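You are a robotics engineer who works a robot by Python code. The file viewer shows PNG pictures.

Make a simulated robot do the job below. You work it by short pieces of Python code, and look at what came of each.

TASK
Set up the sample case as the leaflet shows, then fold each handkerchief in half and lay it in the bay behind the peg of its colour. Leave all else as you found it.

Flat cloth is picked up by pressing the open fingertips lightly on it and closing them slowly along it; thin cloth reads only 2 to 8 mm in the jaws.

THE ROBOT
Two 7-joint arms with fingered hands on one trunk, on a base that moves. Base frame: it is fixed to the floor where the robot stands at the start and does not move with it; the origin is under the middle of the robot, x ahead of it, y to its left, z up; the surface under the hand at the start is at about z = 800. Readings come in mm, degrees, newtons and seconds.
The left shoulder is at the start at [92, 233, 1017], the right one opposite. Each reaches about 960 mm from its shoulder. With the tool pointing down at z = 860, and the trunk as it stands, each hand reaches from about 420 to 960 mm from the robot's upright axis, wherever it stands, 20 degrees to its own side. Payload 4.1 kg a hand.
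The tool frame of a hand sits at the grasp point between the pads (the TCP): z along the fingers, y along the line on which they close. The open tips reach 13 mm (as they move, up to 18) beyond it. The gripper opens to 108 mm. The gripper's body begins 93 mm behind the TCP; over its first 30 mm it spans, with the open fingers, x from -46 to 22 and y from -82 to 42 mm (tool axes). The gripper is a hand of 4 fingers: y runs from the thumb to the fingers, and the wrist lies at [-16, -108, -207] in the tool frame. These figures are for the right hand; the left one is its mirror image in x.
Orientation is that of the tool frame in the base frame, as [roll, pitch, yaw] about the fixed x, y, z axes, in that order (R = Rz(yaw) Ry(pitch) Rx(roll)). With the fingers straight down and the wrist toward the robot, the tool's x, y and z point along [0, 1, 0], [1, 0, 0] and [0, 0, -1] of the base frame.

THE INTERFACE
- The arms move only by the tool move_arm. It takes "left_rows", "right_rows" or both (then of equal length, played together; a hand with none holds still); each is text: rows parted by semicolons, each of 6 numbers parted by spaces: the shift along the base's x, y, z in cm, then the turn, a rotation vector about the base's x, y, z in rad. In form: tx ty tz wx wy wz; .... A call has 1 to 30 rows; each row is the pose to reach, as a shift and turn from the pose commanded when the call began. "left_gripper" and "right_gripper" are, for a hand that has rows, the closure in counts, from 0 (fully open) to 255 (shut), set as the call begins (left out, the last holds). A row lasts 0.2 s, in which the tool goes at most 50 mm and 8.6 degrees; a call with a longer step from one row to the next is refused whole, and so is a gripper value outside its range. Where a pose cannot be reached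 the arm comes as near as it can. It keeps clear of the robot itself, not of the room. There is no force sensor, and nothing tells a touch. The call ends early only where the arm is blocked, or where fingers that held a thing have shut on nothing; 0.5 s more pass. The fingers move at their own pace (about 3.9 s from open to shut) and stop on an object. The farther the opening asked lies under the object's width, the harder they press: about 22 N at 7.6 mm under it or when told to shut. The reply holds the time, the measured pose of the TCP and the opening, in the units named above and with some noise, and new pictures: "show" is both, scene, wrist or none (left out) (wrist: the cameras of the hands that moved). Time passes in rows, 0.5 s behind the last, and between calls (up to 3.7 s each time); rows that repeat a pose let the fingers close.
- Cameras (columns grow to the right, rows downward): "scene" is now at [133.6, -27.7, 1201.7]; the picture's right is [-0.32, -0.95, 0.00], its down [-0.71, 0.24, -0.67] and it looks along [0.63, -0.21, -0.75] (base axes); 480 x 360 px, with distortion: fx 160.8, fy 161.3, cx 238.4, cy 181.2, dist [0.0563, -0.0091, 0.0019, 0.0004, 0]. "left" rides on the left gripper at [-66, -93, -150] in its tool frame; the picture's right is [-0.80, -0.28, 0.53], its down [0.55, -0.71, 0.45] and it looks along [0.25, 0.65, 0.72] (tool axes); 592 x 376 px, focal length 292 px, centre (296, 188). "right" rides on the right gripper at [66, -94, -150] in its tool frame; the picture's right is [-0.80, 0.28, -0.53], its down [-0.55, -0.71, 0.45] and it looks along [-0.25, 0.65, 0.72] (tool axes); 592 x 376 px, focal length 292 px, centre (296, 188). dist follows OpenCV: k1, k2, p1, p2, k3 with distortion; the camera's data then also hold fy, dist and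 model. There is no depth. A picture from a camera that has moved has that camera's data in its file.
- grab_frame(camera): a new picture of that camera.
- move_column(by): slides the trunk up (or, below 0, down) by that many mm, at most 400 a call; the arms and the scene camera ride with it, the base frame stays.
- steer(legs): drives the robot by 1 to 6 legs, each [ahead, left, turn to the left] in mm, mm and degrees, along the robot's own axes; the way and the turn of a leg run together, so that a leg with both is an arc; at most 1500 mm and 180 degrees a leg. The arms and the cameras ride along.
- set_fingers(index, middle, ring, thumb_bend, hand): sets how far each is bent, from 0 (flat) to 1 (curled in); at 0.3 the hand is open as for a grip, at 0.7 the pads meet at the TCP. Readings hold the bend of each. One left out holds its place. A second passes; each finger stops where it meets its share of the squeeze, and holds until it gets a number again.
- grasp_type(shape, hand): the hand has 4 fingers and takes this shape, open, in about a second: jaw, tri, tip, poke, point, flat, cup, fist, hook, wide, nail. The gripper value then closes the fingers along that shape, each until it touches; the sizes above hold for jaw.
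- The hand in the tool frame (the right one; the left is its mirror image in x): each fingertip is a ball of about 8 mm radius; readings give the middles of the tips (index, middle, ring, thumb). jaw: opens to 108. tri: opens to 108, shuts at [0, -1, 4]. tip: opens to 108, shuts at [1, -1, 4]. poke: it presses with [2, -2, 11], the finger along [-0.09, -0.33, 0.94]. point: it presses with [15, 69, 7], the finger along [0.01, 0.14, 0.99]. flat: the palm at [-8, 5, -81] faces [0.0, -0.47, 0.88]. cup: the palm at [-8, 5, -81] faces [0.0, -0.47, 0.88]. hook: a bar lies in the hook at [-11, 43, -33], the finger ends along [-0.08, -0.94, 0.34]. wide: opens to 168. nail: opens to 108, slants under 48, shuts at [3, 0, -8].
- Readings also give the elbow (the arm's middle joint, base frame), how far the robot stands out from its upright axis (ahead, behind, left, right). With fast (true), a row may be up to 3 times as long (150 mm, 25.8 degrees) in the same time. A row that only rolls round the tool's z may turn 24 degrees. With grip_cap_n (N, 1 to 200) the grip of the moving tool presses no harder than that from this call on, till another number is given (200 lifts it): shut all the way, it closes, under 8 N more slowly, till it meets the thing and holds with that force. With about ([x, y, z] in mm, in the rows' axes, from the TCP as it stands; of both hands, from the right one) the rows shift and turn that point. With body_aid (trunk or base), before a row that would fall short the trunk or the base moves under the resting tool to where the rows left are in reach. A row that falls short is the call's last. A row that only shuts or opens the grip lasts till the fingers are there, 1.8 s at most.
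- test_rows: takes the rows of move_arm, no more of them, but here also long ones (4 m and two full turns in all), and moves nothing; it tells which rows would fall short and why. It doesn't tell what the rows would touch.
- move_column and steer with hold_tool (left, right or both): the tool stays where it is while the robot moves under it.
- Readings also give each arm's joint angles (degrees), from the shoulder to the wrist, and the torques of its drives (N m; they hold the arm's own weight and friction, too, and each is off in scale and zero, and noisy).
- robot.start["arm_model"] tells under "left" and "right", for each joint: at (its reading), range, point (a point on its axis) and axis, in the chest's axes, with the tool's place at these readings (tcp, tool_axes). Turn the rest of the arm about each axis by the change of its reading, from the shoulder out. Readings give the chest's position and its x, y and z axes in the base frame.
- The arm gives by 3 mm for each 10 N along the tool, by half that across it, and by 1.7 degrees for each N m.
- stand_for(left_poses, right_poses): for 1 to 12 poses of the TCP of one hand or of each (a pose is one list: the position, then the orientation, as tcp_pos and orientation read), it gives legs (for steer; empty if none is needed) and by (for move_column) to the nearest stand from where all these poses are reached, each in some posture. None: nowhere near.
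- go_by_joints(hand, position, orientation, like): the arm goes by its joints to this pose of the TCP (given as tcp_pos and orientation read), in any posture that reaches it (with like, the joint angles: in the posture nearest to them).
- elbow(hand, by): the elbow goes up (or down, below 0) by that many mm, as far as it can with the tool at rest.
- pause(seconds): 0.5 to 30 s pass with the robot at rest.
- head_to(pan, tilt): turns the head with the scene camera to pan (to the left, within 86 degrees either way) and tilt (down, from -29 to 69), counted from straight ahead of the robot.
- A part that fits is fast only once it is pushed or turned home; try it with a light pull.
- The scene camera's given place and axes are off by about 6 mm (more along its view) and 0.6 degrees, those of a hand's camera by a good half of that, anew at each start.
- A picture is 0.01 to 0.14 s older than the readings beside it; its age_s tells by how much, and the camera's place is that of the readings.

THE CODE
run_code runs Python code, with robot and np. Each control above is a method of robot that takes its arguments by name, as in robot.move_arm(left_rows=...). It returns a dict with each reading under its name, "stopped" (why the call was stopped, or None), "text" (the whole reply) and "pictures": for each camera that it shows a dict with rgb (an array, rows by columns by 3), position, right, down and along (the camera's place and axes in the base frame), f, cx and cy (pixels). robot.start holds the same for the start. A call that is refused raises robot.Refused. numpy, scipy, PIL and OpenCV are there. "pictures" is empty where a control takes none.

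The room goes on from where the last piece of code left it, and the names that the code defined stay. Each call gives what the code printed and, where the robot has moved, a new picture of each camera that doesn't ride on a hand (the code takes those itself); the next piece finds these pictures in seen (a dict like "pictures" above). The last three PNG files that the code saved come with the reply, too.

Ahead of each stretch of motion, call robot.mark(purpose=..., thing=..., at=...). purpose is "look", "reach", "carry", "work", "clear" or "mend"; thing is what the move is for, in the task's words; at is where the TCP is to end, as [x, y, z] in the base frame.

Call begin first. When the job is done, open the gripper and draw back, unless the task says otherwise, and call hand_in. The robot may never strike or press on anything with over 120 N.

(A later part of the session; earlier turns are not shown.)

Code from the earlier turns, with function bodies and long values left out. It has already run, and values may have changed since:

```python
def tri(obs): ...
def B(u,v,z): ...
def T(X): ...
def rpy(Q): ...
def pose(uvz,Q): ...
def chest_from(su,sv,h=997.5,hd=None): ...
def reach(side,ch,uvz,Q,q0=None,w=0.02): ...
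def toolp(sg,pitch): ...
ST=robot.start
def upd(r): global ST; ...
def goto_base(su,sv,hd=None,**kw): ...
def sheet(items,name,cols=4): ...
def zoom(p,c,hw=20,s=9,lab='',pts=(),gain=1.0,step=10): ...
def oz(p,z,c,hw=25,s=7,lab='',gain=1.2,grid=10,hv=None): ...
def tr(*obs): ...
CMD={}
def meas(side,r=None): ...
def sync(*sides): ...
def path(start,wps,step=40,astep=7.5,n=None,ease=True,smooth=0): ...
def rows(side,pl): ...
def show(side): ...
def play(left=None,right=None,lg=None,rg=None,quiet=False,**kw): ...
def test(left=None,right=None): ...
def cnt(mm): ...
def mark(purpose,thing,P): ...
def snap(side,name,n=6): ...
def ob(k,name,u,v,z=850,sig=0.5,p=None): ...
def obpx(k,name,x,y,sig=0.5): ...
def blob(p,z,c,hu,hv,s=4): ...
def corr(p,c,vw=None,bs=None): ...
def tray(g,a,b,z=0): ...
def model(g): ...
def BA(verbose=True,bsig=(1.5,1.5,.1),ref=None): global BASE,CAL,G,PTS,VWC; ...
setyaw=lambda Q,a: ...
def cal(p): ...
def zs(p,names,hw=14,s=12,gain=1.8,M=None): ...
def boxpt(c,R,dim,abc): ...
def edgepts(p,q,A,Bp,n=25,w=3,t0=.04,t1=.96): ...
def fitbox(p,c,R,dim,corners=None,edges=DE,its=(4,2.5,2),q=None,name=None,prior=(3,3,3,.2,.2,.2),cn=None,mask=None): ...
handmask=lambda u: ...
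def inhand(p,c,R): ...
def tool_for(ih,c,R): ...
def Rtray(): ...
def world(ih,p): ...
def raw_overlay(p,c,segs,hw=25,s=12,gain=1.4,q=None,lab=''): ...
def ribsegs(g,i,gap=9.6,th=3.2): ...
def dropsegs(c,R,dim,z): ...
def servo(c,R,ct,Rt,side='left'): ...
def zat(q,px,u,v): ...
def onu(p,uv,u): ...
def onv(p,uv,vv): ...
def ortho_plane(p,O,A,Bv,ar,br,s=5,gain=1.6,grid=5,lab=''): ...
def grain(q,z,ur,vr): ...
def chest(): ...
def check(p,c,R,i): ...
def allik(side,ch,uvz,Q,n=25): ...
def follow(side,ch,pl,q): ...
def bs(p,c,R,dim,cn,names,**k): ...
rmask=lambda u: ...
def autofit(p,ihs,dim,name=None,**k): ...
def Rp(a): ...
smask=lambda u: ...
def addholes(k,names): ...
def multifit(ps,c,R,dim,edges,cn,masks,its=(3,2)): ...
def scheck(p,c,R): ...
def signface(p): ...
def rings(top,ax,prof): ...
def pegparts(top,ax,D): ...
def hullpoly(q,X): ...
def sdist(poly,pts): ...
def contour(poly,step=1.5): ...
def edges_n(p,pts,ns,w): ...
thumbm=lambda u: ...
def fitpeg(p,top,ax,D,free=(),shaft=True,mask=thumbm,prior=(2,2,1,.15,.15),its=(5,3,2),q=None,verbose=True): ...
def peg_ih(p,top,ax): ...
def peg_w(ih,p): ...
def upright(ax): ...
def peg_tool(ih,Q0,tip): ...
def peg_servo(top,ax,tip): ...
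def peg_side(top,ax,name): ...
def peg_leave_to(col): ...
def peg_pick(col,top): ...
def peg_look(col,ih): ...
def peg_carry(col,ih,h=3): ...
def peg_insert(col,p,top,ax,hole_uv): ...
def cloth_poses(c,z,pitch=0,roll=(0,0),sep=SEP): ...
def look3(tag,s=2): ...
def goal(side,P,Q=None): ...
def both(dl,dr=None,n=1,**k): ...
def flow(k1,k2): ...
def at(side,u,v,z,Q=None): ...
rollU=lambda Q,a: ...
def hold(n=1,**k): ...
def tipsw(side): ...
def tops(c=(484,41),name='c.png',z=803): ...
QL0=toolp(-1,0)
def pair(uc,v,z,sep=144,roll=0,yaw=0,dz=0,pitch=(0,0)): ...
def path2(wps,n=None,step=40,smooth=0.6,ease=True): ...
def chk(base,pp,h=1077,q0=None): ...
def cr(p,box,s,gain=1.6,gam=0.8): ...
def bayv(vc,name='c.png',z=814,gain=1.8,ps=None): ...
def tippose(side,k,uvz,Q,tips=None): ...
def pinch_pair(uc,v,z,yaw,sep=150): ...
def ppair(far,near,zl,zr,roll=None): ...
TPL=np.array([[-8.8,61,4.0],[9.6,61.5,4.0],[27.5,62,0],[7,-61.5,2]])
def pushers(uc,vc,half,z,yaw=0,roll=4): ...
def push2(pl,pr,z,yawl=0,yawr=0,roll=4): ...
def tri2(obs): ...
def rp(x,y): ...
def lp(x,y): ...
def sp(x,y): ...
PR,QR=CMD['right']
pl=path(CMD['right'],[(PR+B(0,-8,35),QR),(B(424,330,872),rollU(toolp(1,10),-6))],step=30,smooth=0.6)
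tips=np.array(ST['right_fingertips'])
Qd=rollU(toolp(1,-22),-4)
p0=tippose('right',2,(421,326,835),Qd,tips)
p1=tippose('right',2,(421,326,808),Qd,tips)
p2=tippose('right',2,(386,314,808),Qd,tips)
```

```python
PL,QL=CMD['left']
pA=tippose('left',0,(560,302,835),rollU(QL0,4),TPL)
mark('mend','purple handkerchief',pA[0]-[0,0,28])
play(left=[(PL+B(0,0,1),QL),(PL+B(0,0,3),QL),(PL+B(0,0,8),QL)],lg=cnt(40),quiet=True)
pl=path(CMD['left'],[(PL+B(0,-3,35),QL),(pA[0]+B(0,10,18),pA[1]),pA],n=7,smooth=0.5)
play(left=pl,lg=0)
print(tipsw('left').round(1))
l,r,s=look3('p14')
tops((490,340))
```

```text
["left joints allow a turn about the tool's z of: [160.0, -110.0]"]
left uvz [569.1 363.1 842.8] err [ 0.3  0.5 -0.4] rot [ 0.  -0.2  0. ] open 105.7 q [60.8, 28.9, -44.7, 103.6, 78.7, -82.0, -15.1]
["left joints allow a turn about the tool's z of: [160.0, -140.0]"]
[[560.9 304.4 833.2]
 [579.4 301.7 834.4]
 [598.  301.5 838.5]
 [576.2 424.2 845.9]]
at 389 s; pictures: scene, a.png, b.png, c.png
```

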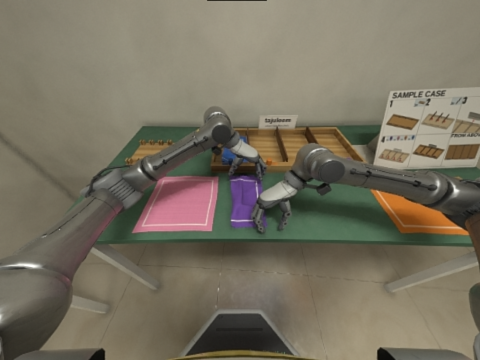

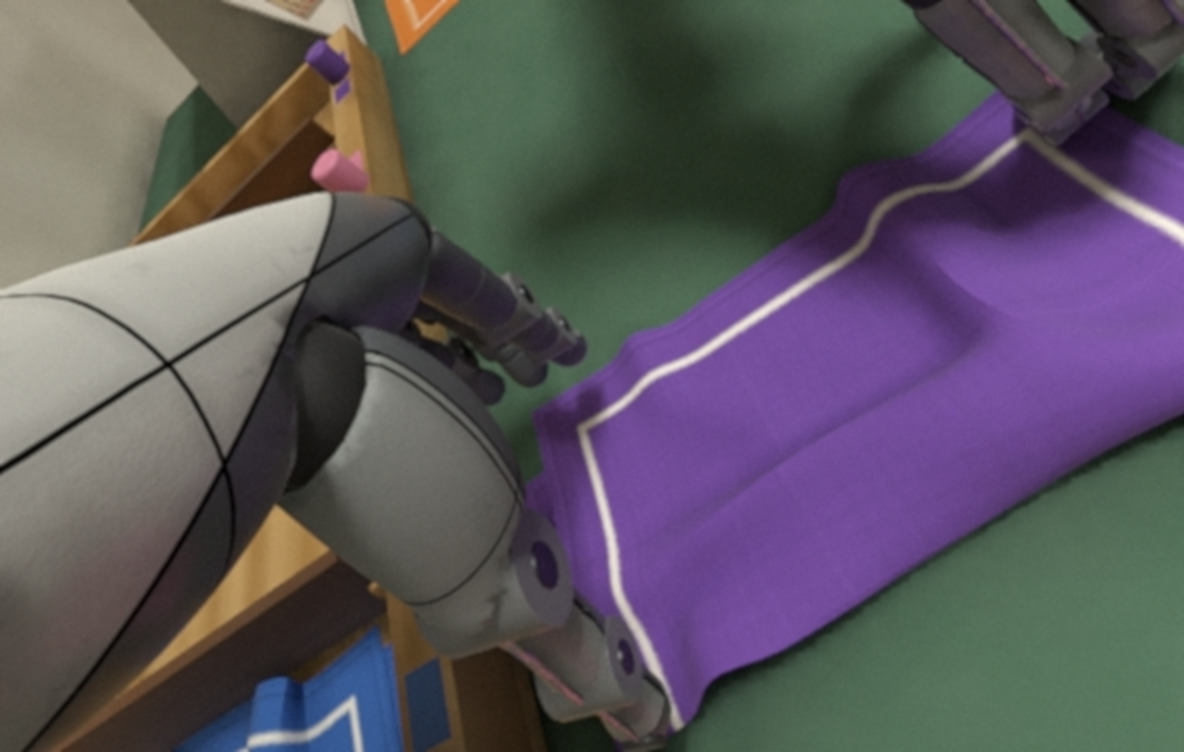

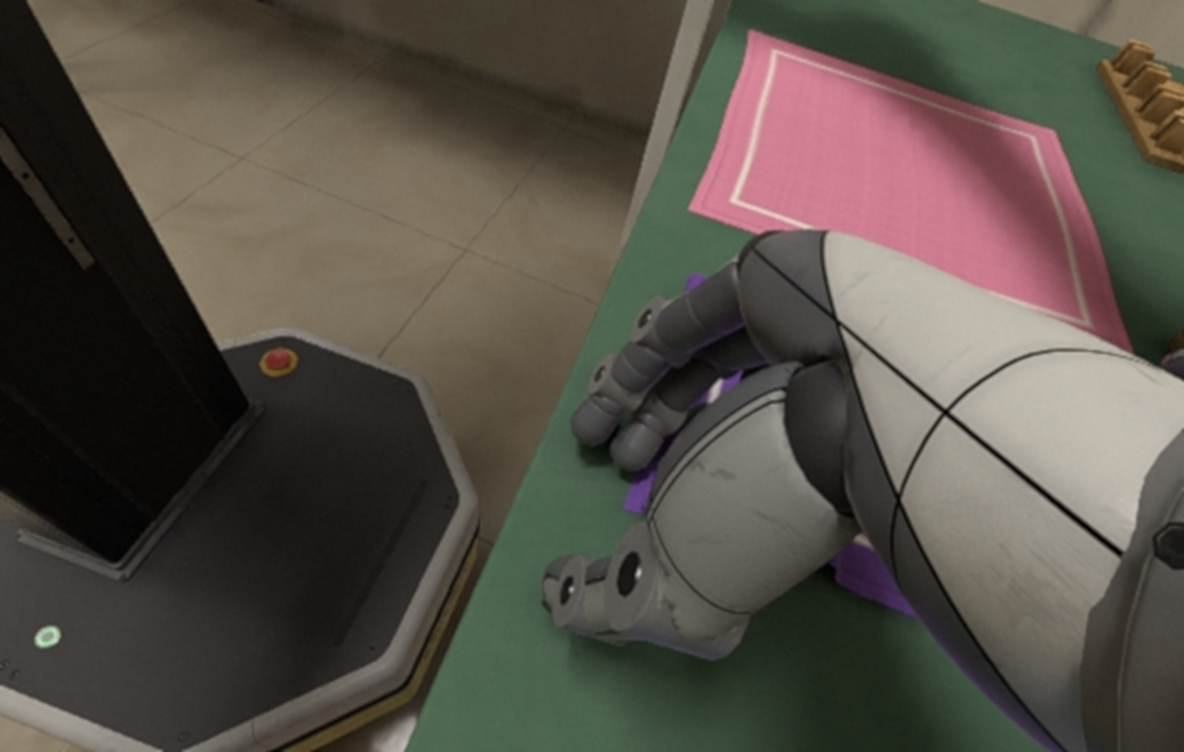

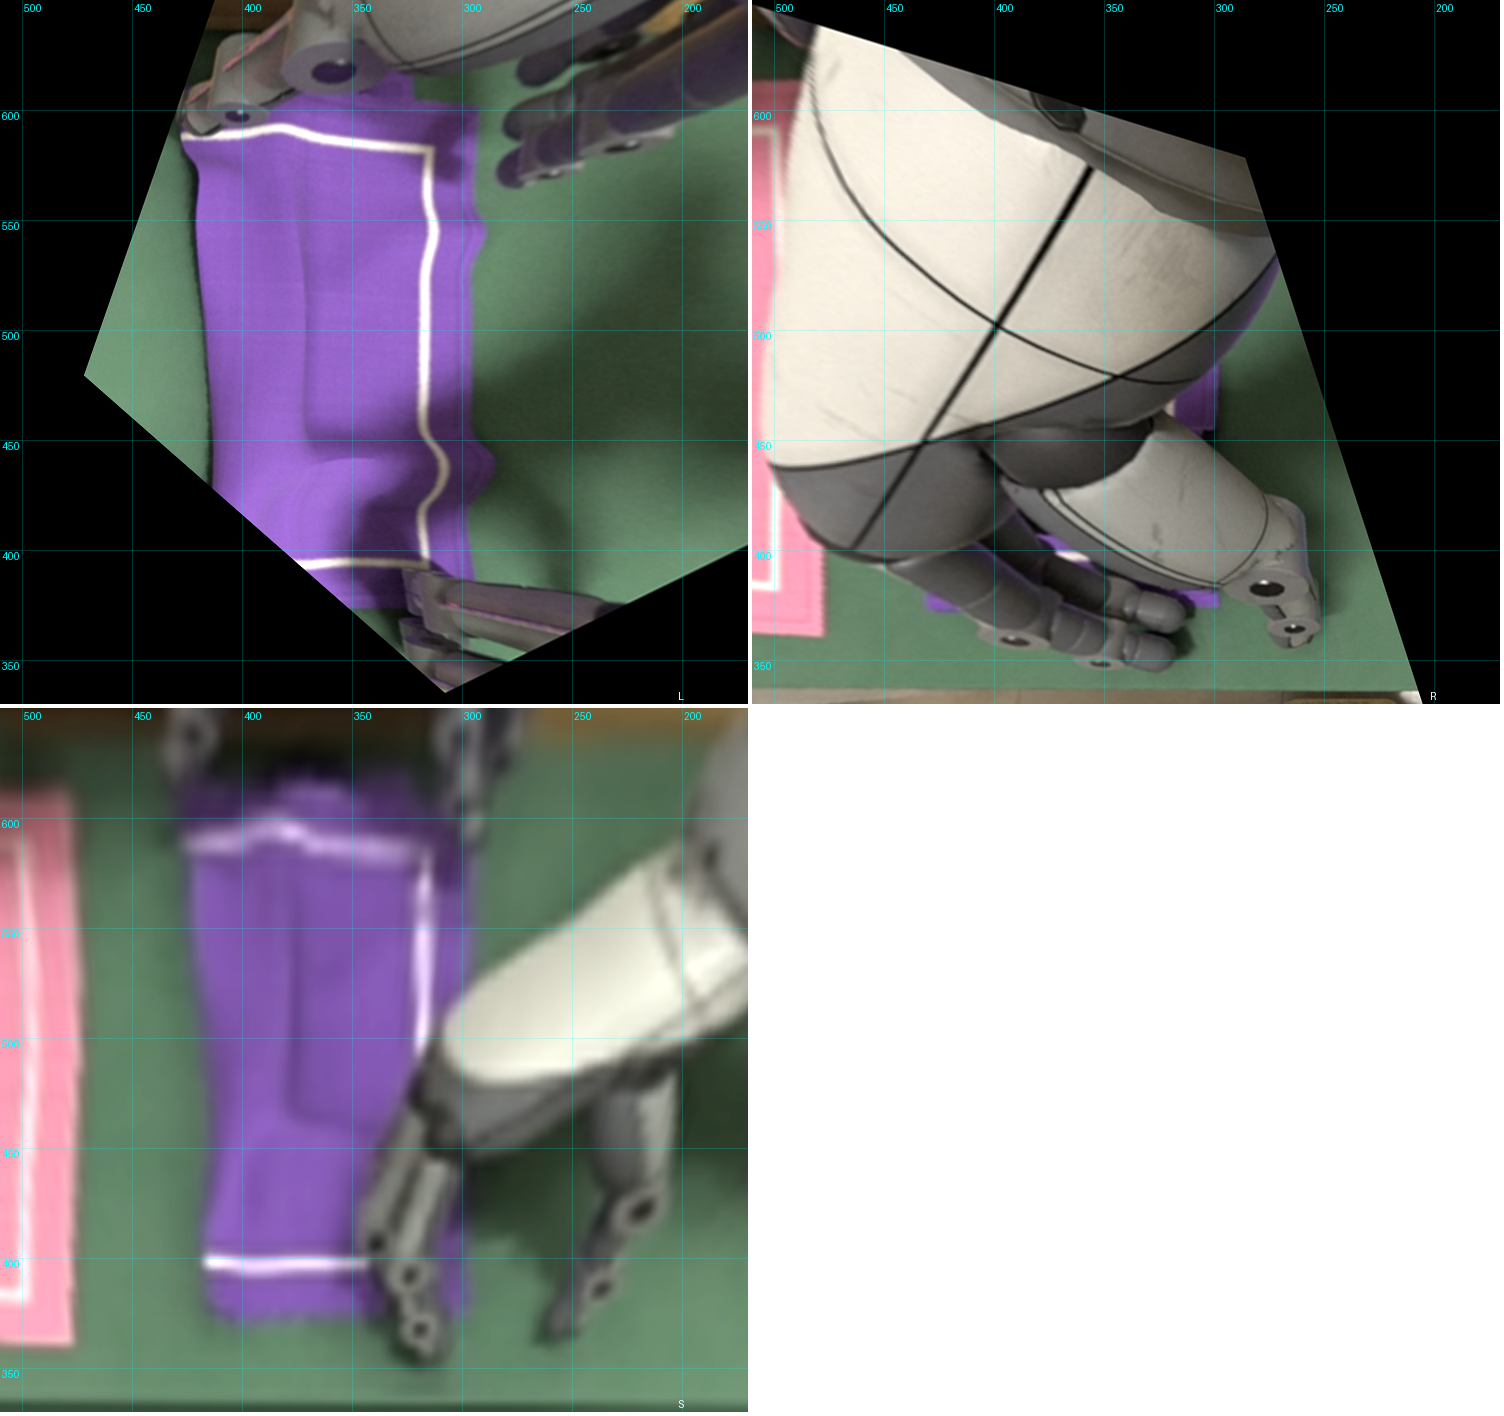

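```python
pB=tippose('left',0,(562,303,807),rollU(QL0,4),TPL)
play(left=path(CMD['left'],[pB],n=2),quiet=True)
pC=tippose('left',0,(578,305,807),setyaw(rollU(QL0,4),5),TPL)
pD=(CMD['right'][0]+B(2,-22,0),CMD['right'][1])
mark('mend','purple handkerchief',pC[0])
a,b=path2([(pC,pD)],n=4)
play(left=a,right=b)
print(tipsw('left').round(1),tipsw('right').round(1))
l,r,s=look3('p15')
tops((490,340))
```

```text
["left joints allow a turn about the tool's z of: [150.0, -100.0]"]
left uvz [581.1 366.  816.3] err [-0.3 -0.1  1.1] rot [-0.6 -0.1 -0.3] open 105.7 q [58.3, 28.5, -45.8, 102.1, 74.6, -79.1, -13.4]
right uvz [362.8 267.3 821.9] err [0.1 2.6 0.9] rot [ 0.4 -0.2  0.2] open 41.2 q [51.7, 61.9, -50.5, 134.5, 106.3, -68.5, -6.7]
["left joints allow a turn about the tool's z of: [160.0, -160.0]", "right joints allow a turn about the tool's z of: [30.0, -190.0]"]
[[577.8 306.7 807.3]
 [596.5 304.4 809.2]
 [615.  307.  812.6]
 [583.2 427.5 818.7]] [[353.  294.3 820.1]
 [370.8 295.4 813.4]
 [387.5 296.6 809.1]
 [363.8 238.7 819.9]]
at 392 s; pictures: scene, a.png, b.png, c.png
```

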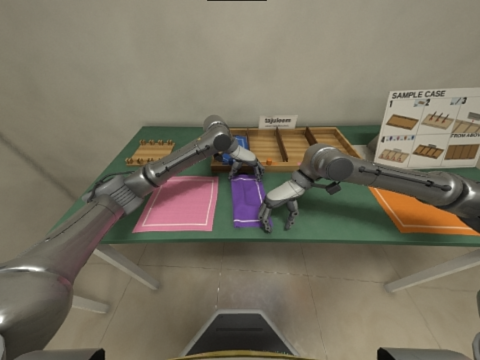

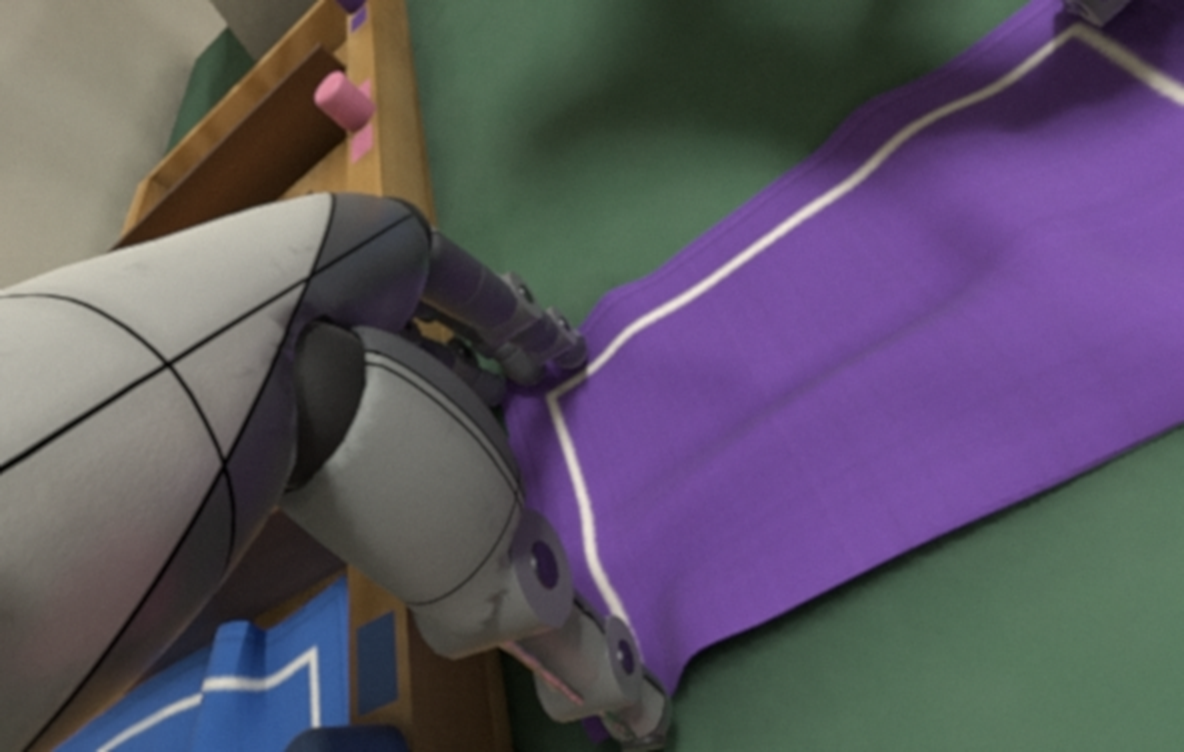

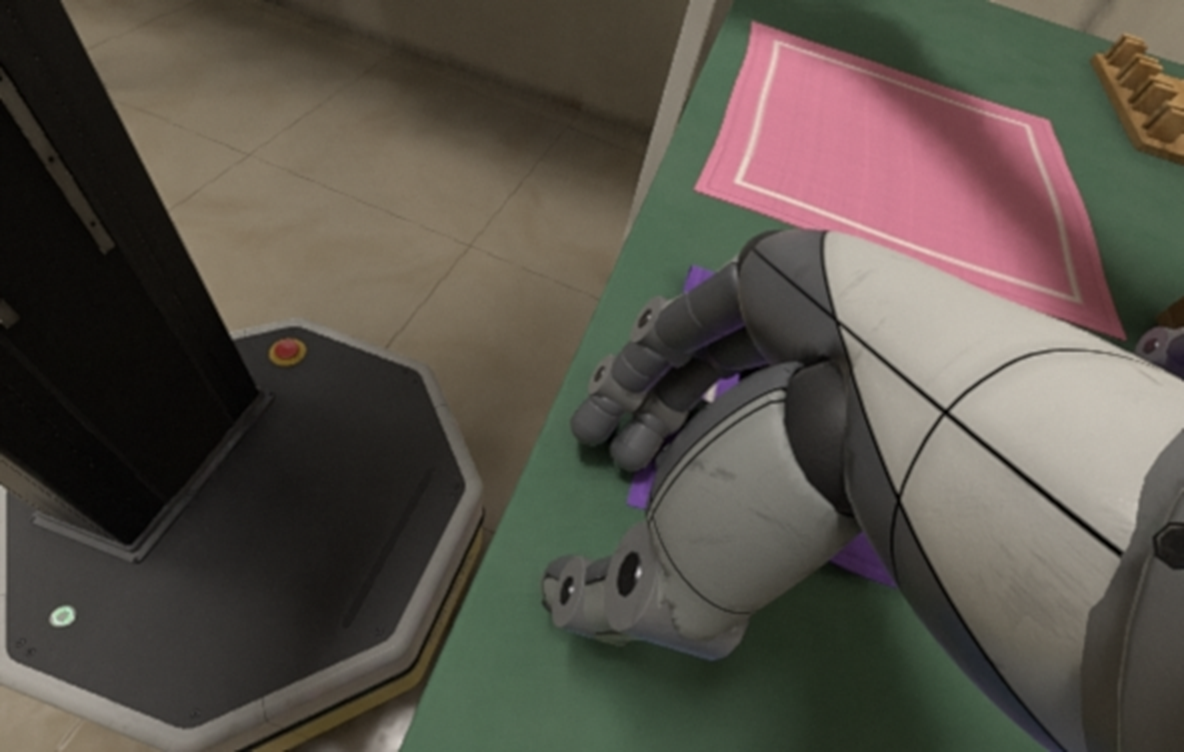

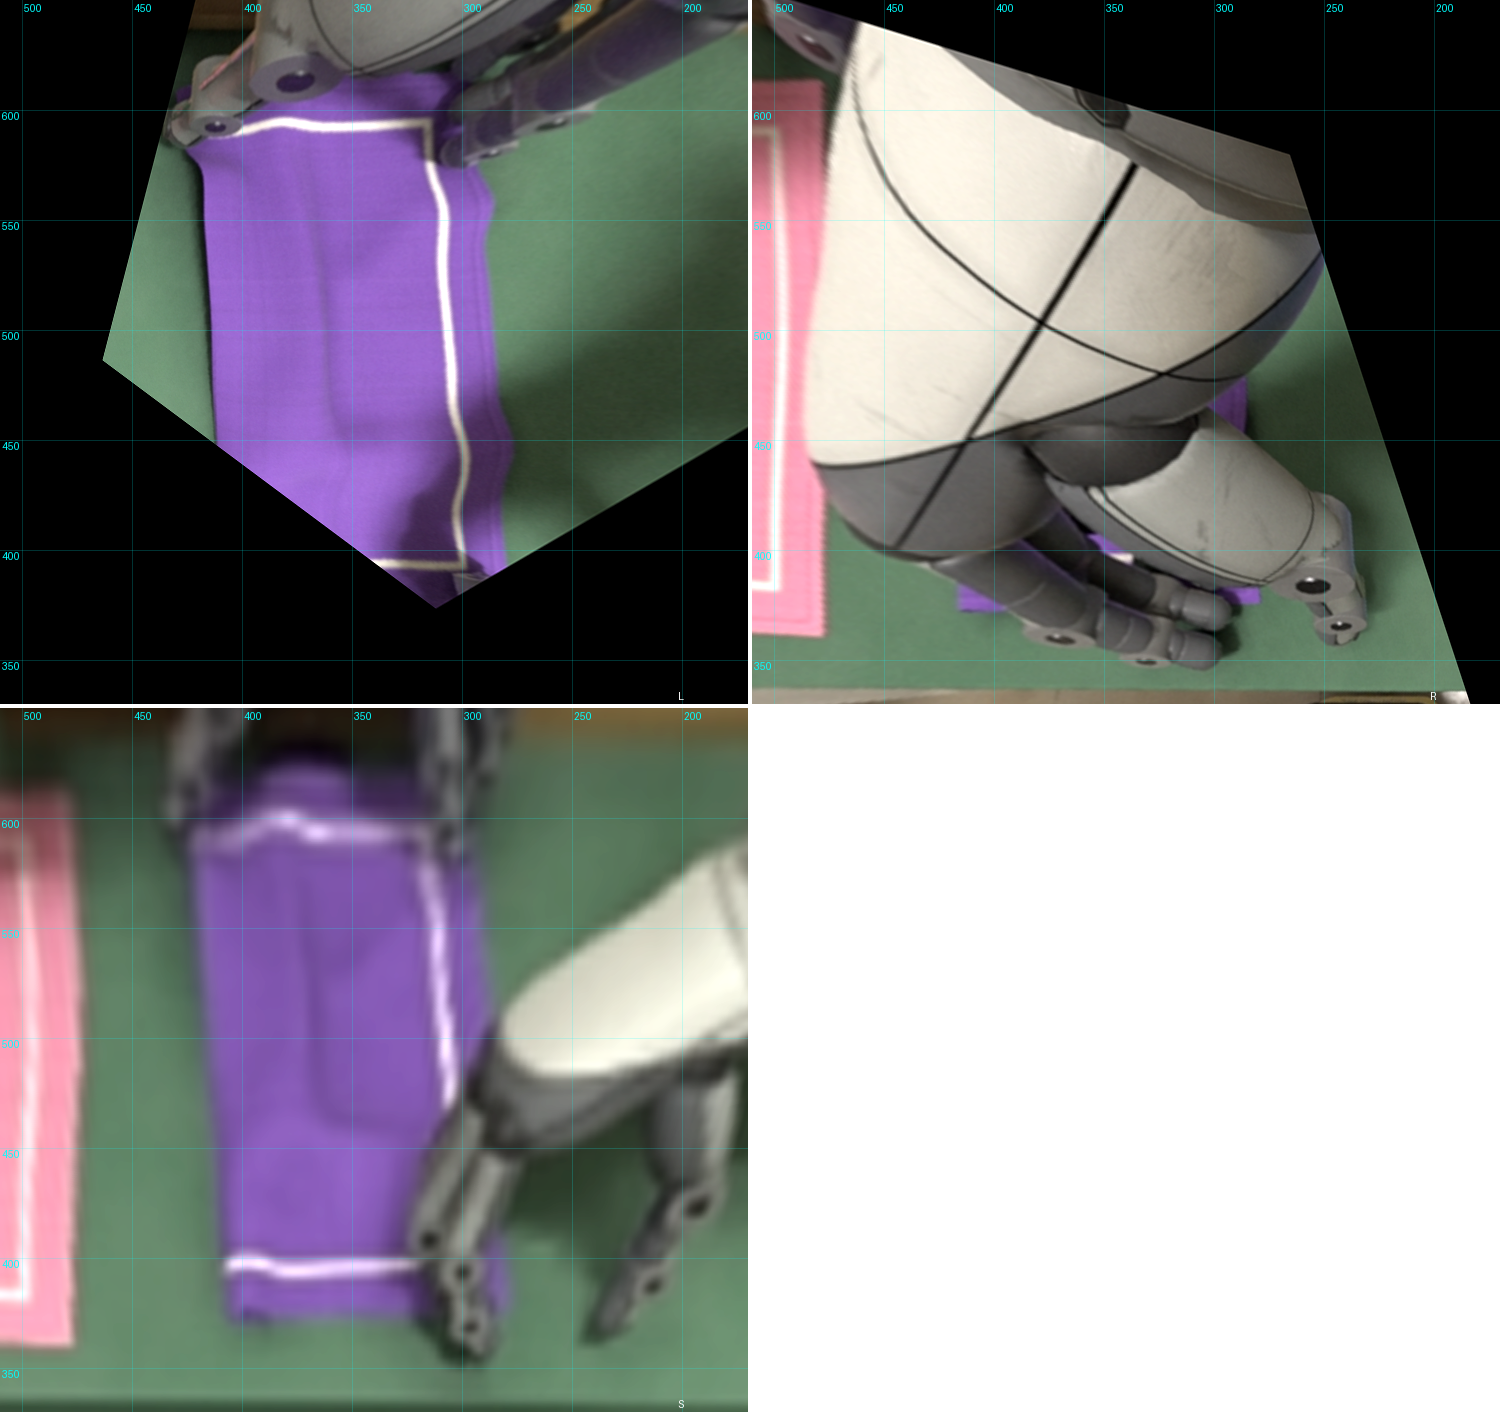

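```python
PL,QL=CMD['left'];PR,QR=CMD['right']
pp=ppair((562,411),(427,402),842,842,roll=(-2,-1))
mark('reach','purple handkerchief',pp[0][0]-[0,0,25])
w=[((PL+B(-3,0,22),QL),(PR+B(0,0,22),QR)),
   ((B(568,395,858),QL0),(B(405,350,862),toolp(1,-8))),
   pp]
a,b=path2(w,step=35)
print(len(a))
play(left=a[:2],right=b[:2],quiet=True)
play(left=a[2:],right=b[2:],lg=cnt(40))
l,r,s=look3('p16')
tops((490,360))
```

```text
7
["left joints allow a turn about the tool's z of: [160.0, -130.0]", "right joints allow a turn about the tool's z of: [20.0, -130.0]"]
left uvz [562.7 412.  841.4] err [ 0.7  1.  -0.6] rot [ 0.1 -0.1  0.1] open 39.7 q [53.6, 35.5, -39.4, 110.5, 79.9, -78.4, -15.2]
right uvz [427.5 403.5 840.3] err [ 0.5  1.5 -1.7] rot [-0.2  0.2  0.1] open 40.9 q [62.5, 43.8, -58.7, 131.8, 79.1, -66.3, 1.8]
["left joints allow a turn about the tool's z of: [160.0, -70.0]", "right joints allow a turn about the tool's z of: [140.0, -90.0]"]
at 395 s; pictures: scene, a.png, b.png, c.png
```

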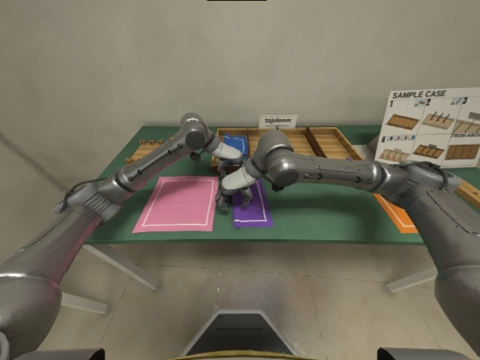

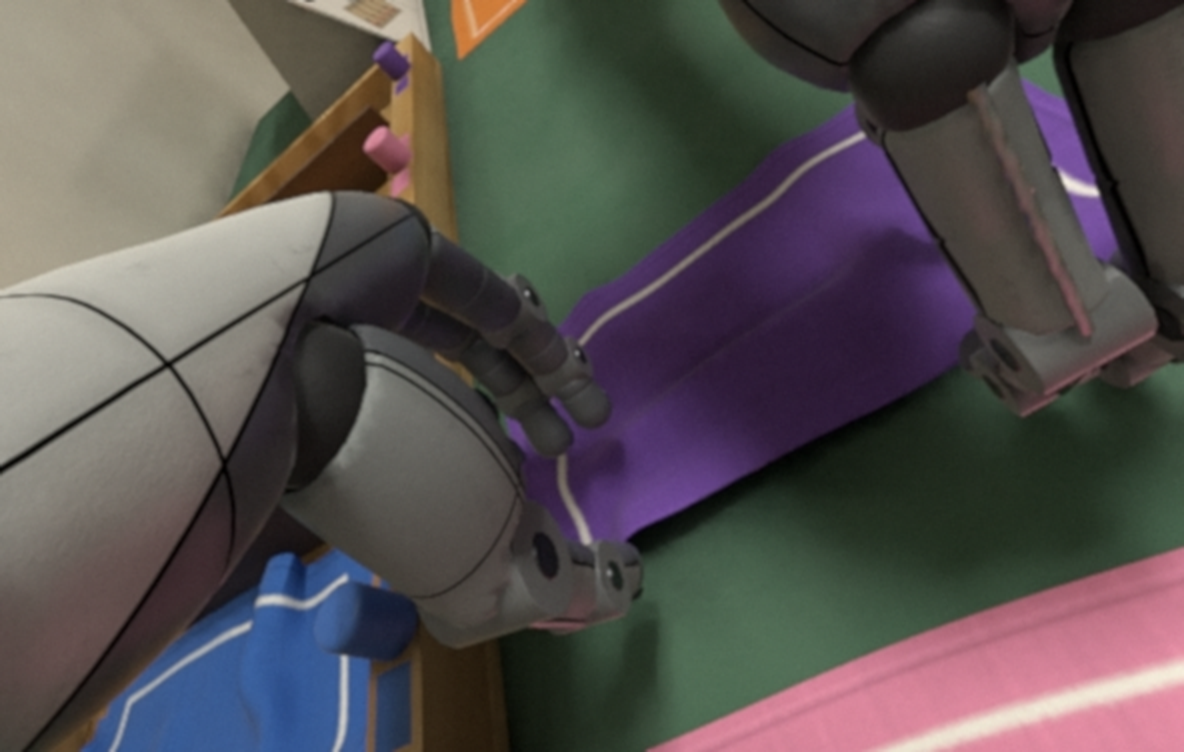

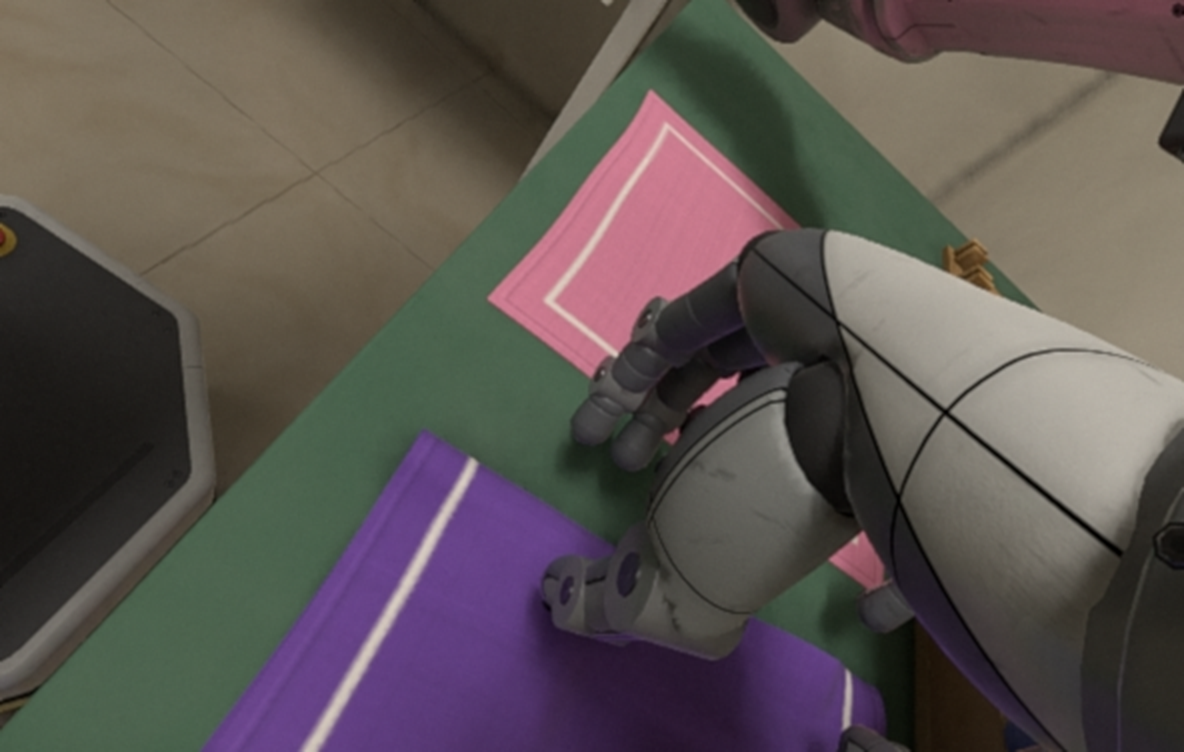

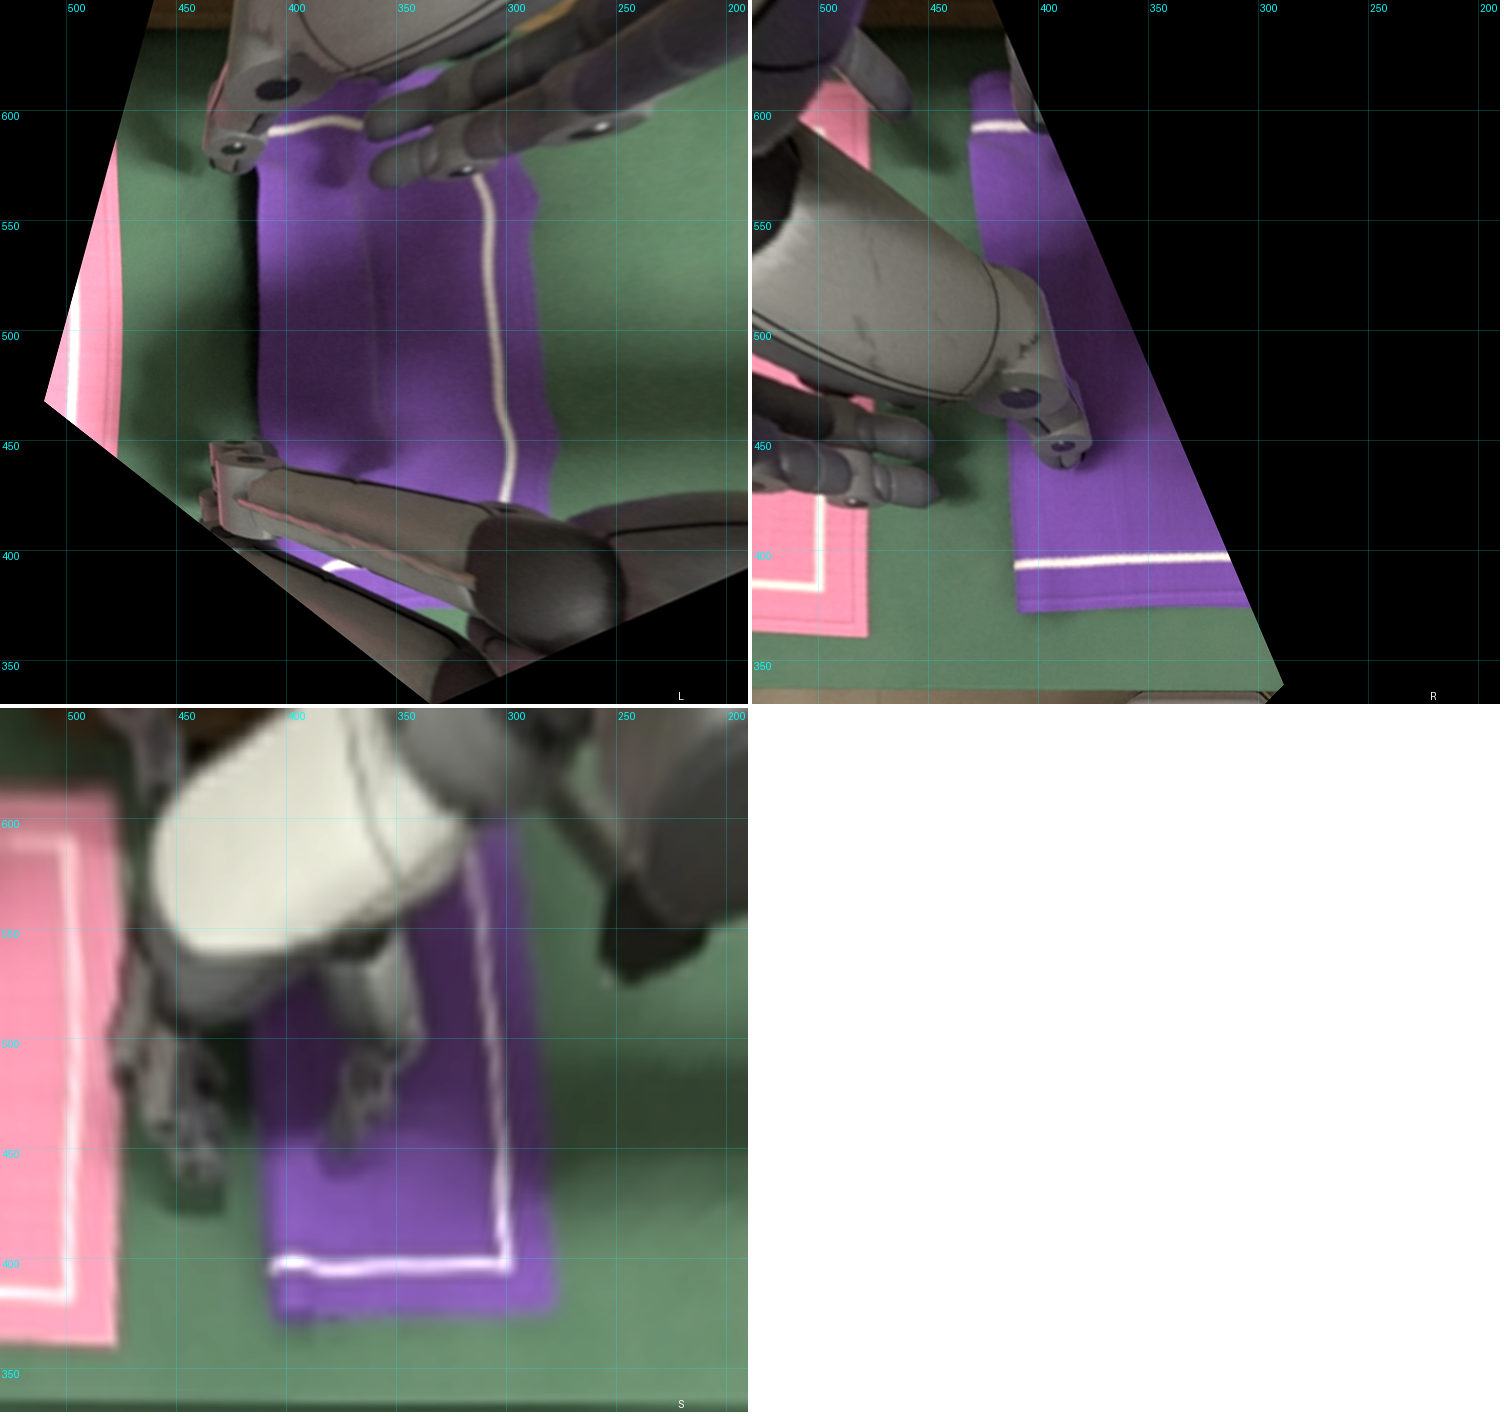

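```python
pp=ppair((562,411),(427,399),816.5,816.3,roll=(-2,-1))
a,b=path2([pp],n=3)
play(left=a,right=b)
print(tipsw('left').round(1),tipsw('right').round(1))
mark('work','purple handkerchief',CMD['left'][0])
r_=hold(2,lg=255,rg=255)
print(r_['stopped'])
print(tipsw('left').round(1),tipsw('right').round(1))
l,r,s=look3('p17')
tops((490,360))
```

```text
left uvz [562.7 412.  816. ] err [ 0.7  1.  -0.5] rot [ 0.1  0.1 -0.2] open 40.0 q [51.4, 35.1, -40.8, 110.1, 77.5, -76.7, -15.6]
right uvz [427.5 400.1 814.7] err [ 0.5  1.1 -1.6] rot [-0.3 -0.   0. ] open 40.9 q [60.1, 43.6, -60.5, 131.0, 77.0, -65.1, -1.2]
["left joints allow a turn about the tool's z of: [160.0, -70.0]", "right joints allow a turn about the tool's z of: [140.0, -90.0]"]
[[556.9 383.2 813.3]
 [573.8 384.8 814.3]
 [593.4 387.1 816.6]
 [562.4 439.7 811.9]] [[416.2 426.2 810.4]
 [434.9 429.4 810.9]
 [451.5 430.5 813.4]
 [432.3 371.9 812.1]]
left uvz [562.2 411.3 815.9] err [ 0.2  0.3 -0.6] rot [ 0.1  0.1 -0.2] open 0.0 q [51.5, 35.0, -40.8, 110.0, 77.4, -76.7, -15.5]
right uvz [427.6 400.1 815.6] err [ 0.6  1.1 -0.7] rot [-0.3 -0.1  0. ] open 0.0 q [60.2, 43.6, -60.5, 131.0, 77.1, -65.2, -1.2]
["left joints allow a turn about the tool's z of: [160.0, -70.0]", "right joints allow a turn about the tool's z of: [140.0, -90.0]"]
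None
[[551.7 408.2 812.4]
 [569.8 407.2 809.5]
 [589.6 412.7 814.1]
 [560.5 419.2 811.3]] [[419.4 400.7 811.6]
 [438.2 403.  810.9]
 [454.2 403.6 815.4]
 [427.8 392.6 812.8]]
at 400 s; pictures: scene, a.png, b.png, c.png
```

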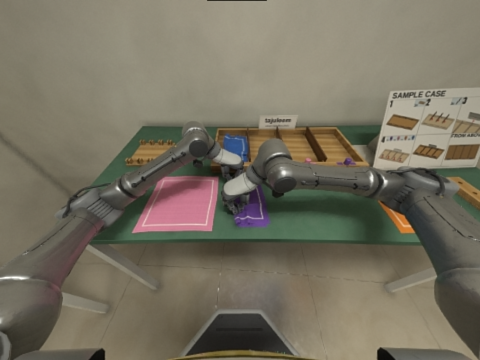

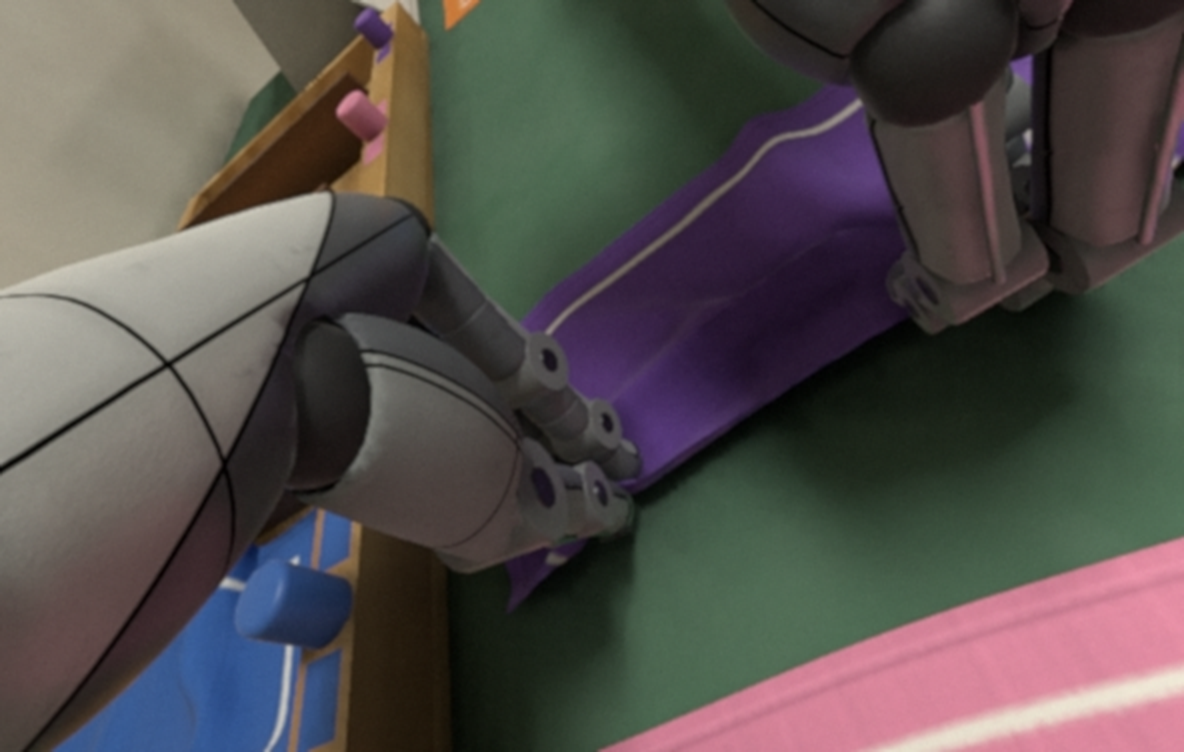

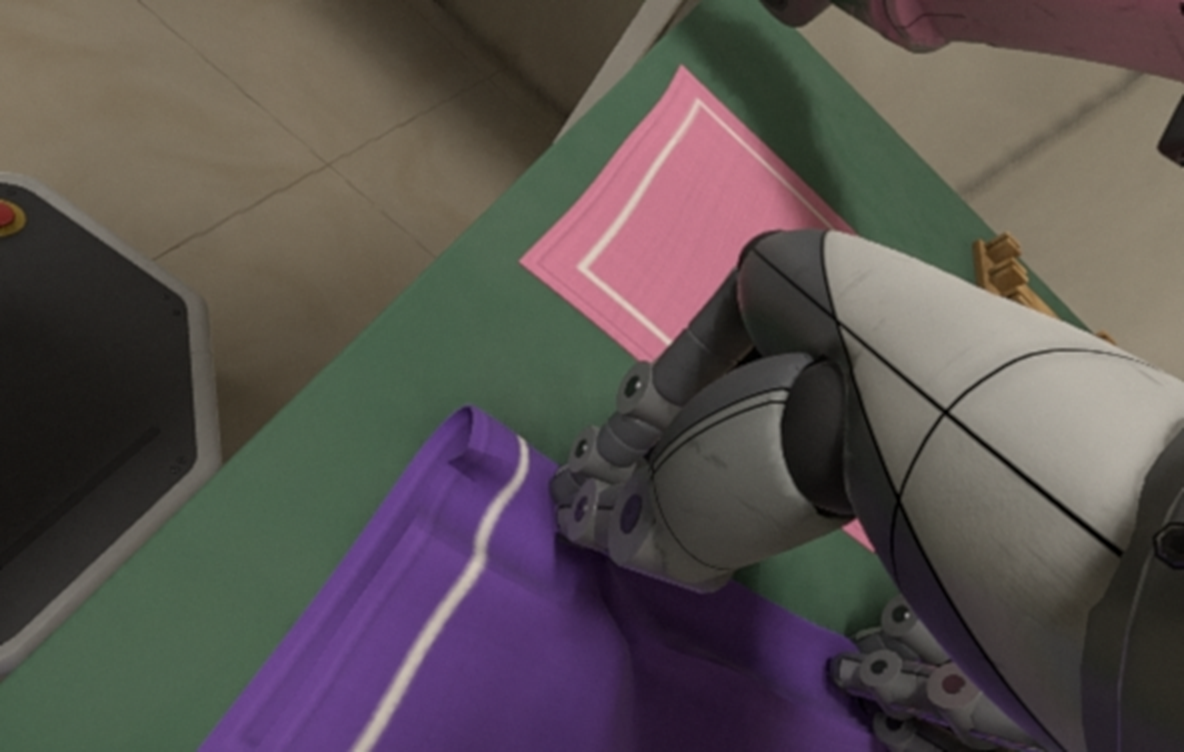

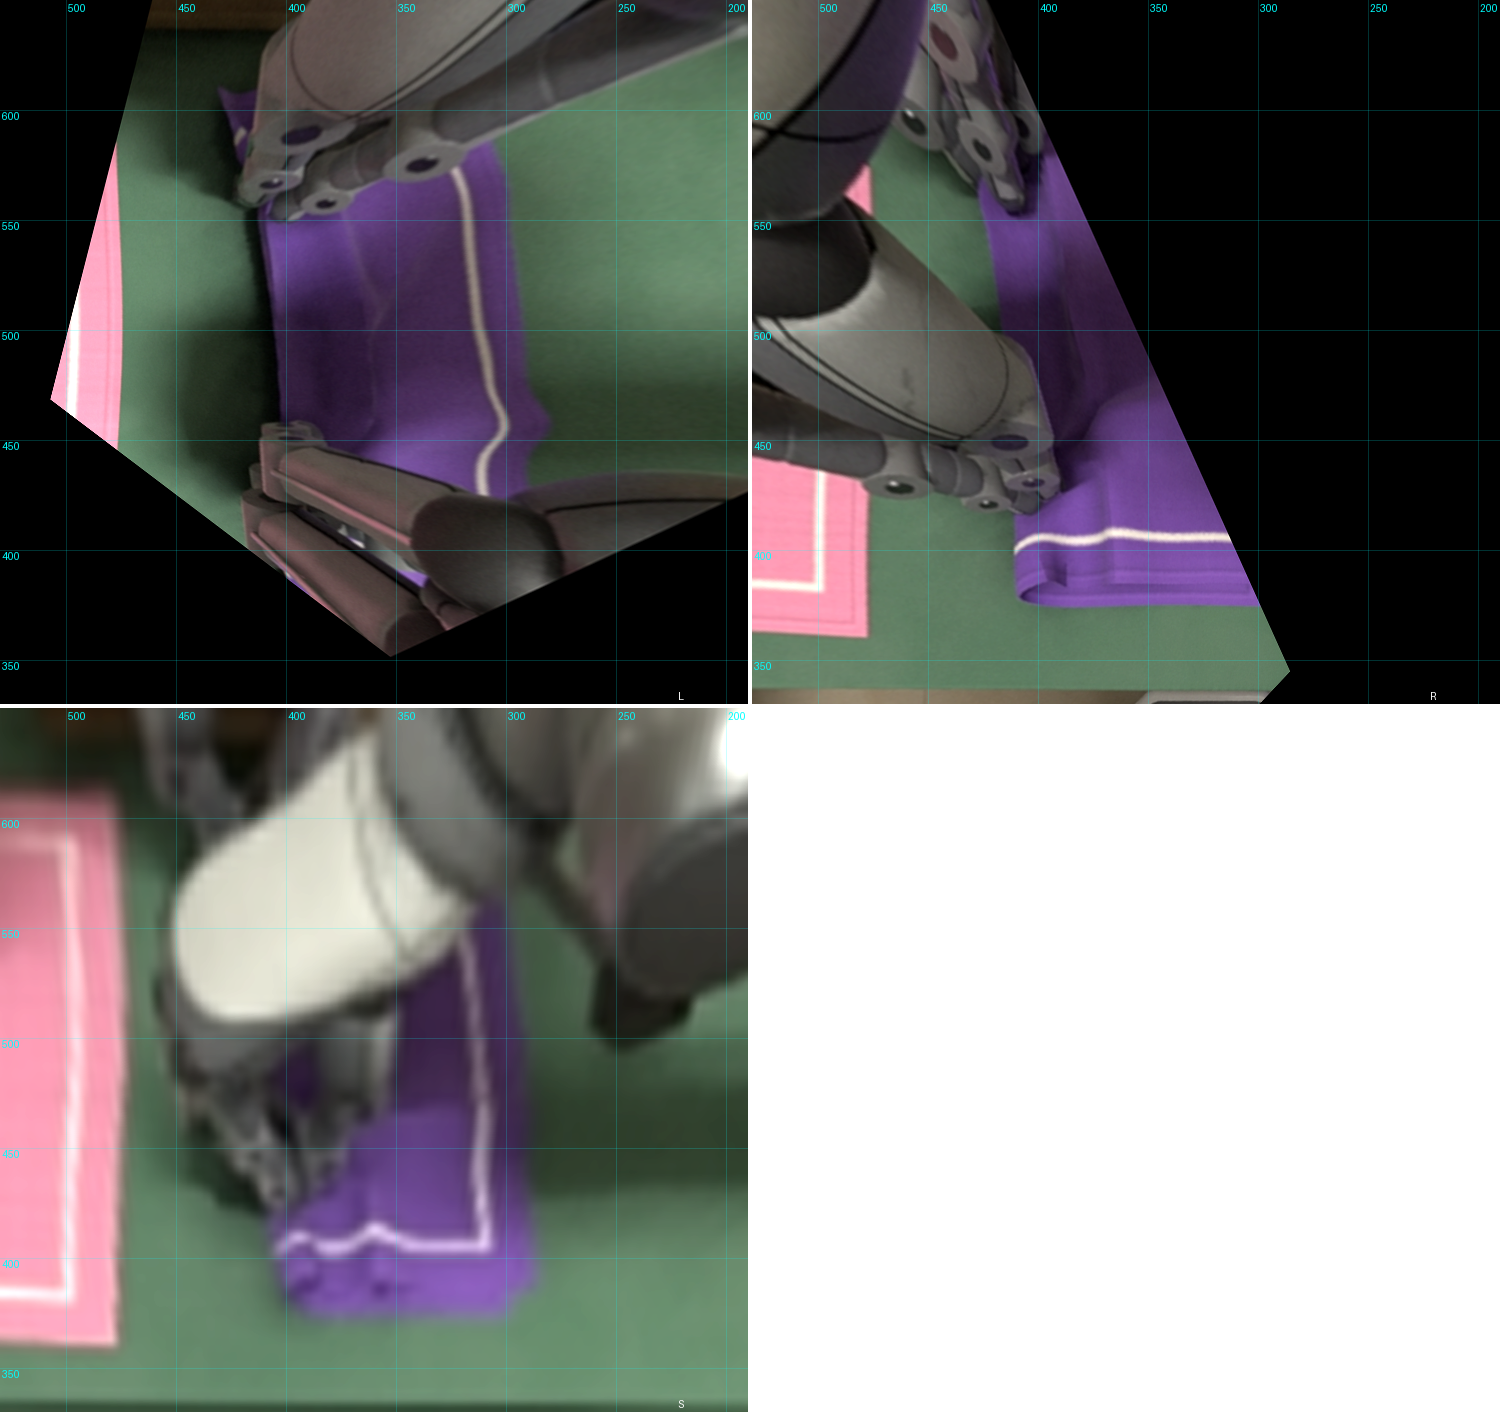

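```python
w=[ppair((563,403),(427,393),845,845,roll=(0,0)),ppair((566,375),(428,370),895,895,roll=(0,0))]
mark('carry','purple handkerchief',B(871,-90,832))
a,b=path2(w,step=25)
r_=play(left=a,right=b)
l,r,s=look3('p18')
tops((490,360))
```

```text
left uvz [566.7 374.6 894.3] err [ 0.7 -0.4 -0.7] rot [ 0.  -0.3  0. ] open 0.0 q [61.9, 32.0, -39.8, 107.4, 82.4, -82.3, -11.6]
right uvz [428.9 371.1 893.4] err [ 0.9  1.1 -1.6] rot [-0.   0.1  0. ] open 0.0 q [64.8, 50.4, -52.3, 134.9, 87.6, -66.8, 2.1]
["left joints allow a turn about the tool's z of: [160.0, -70.0]", "right joints allow a turn about the tool's z of: [30.0, -90.0]"]
at 402 s; pictures: scene, a.png, b.png, c.png
```

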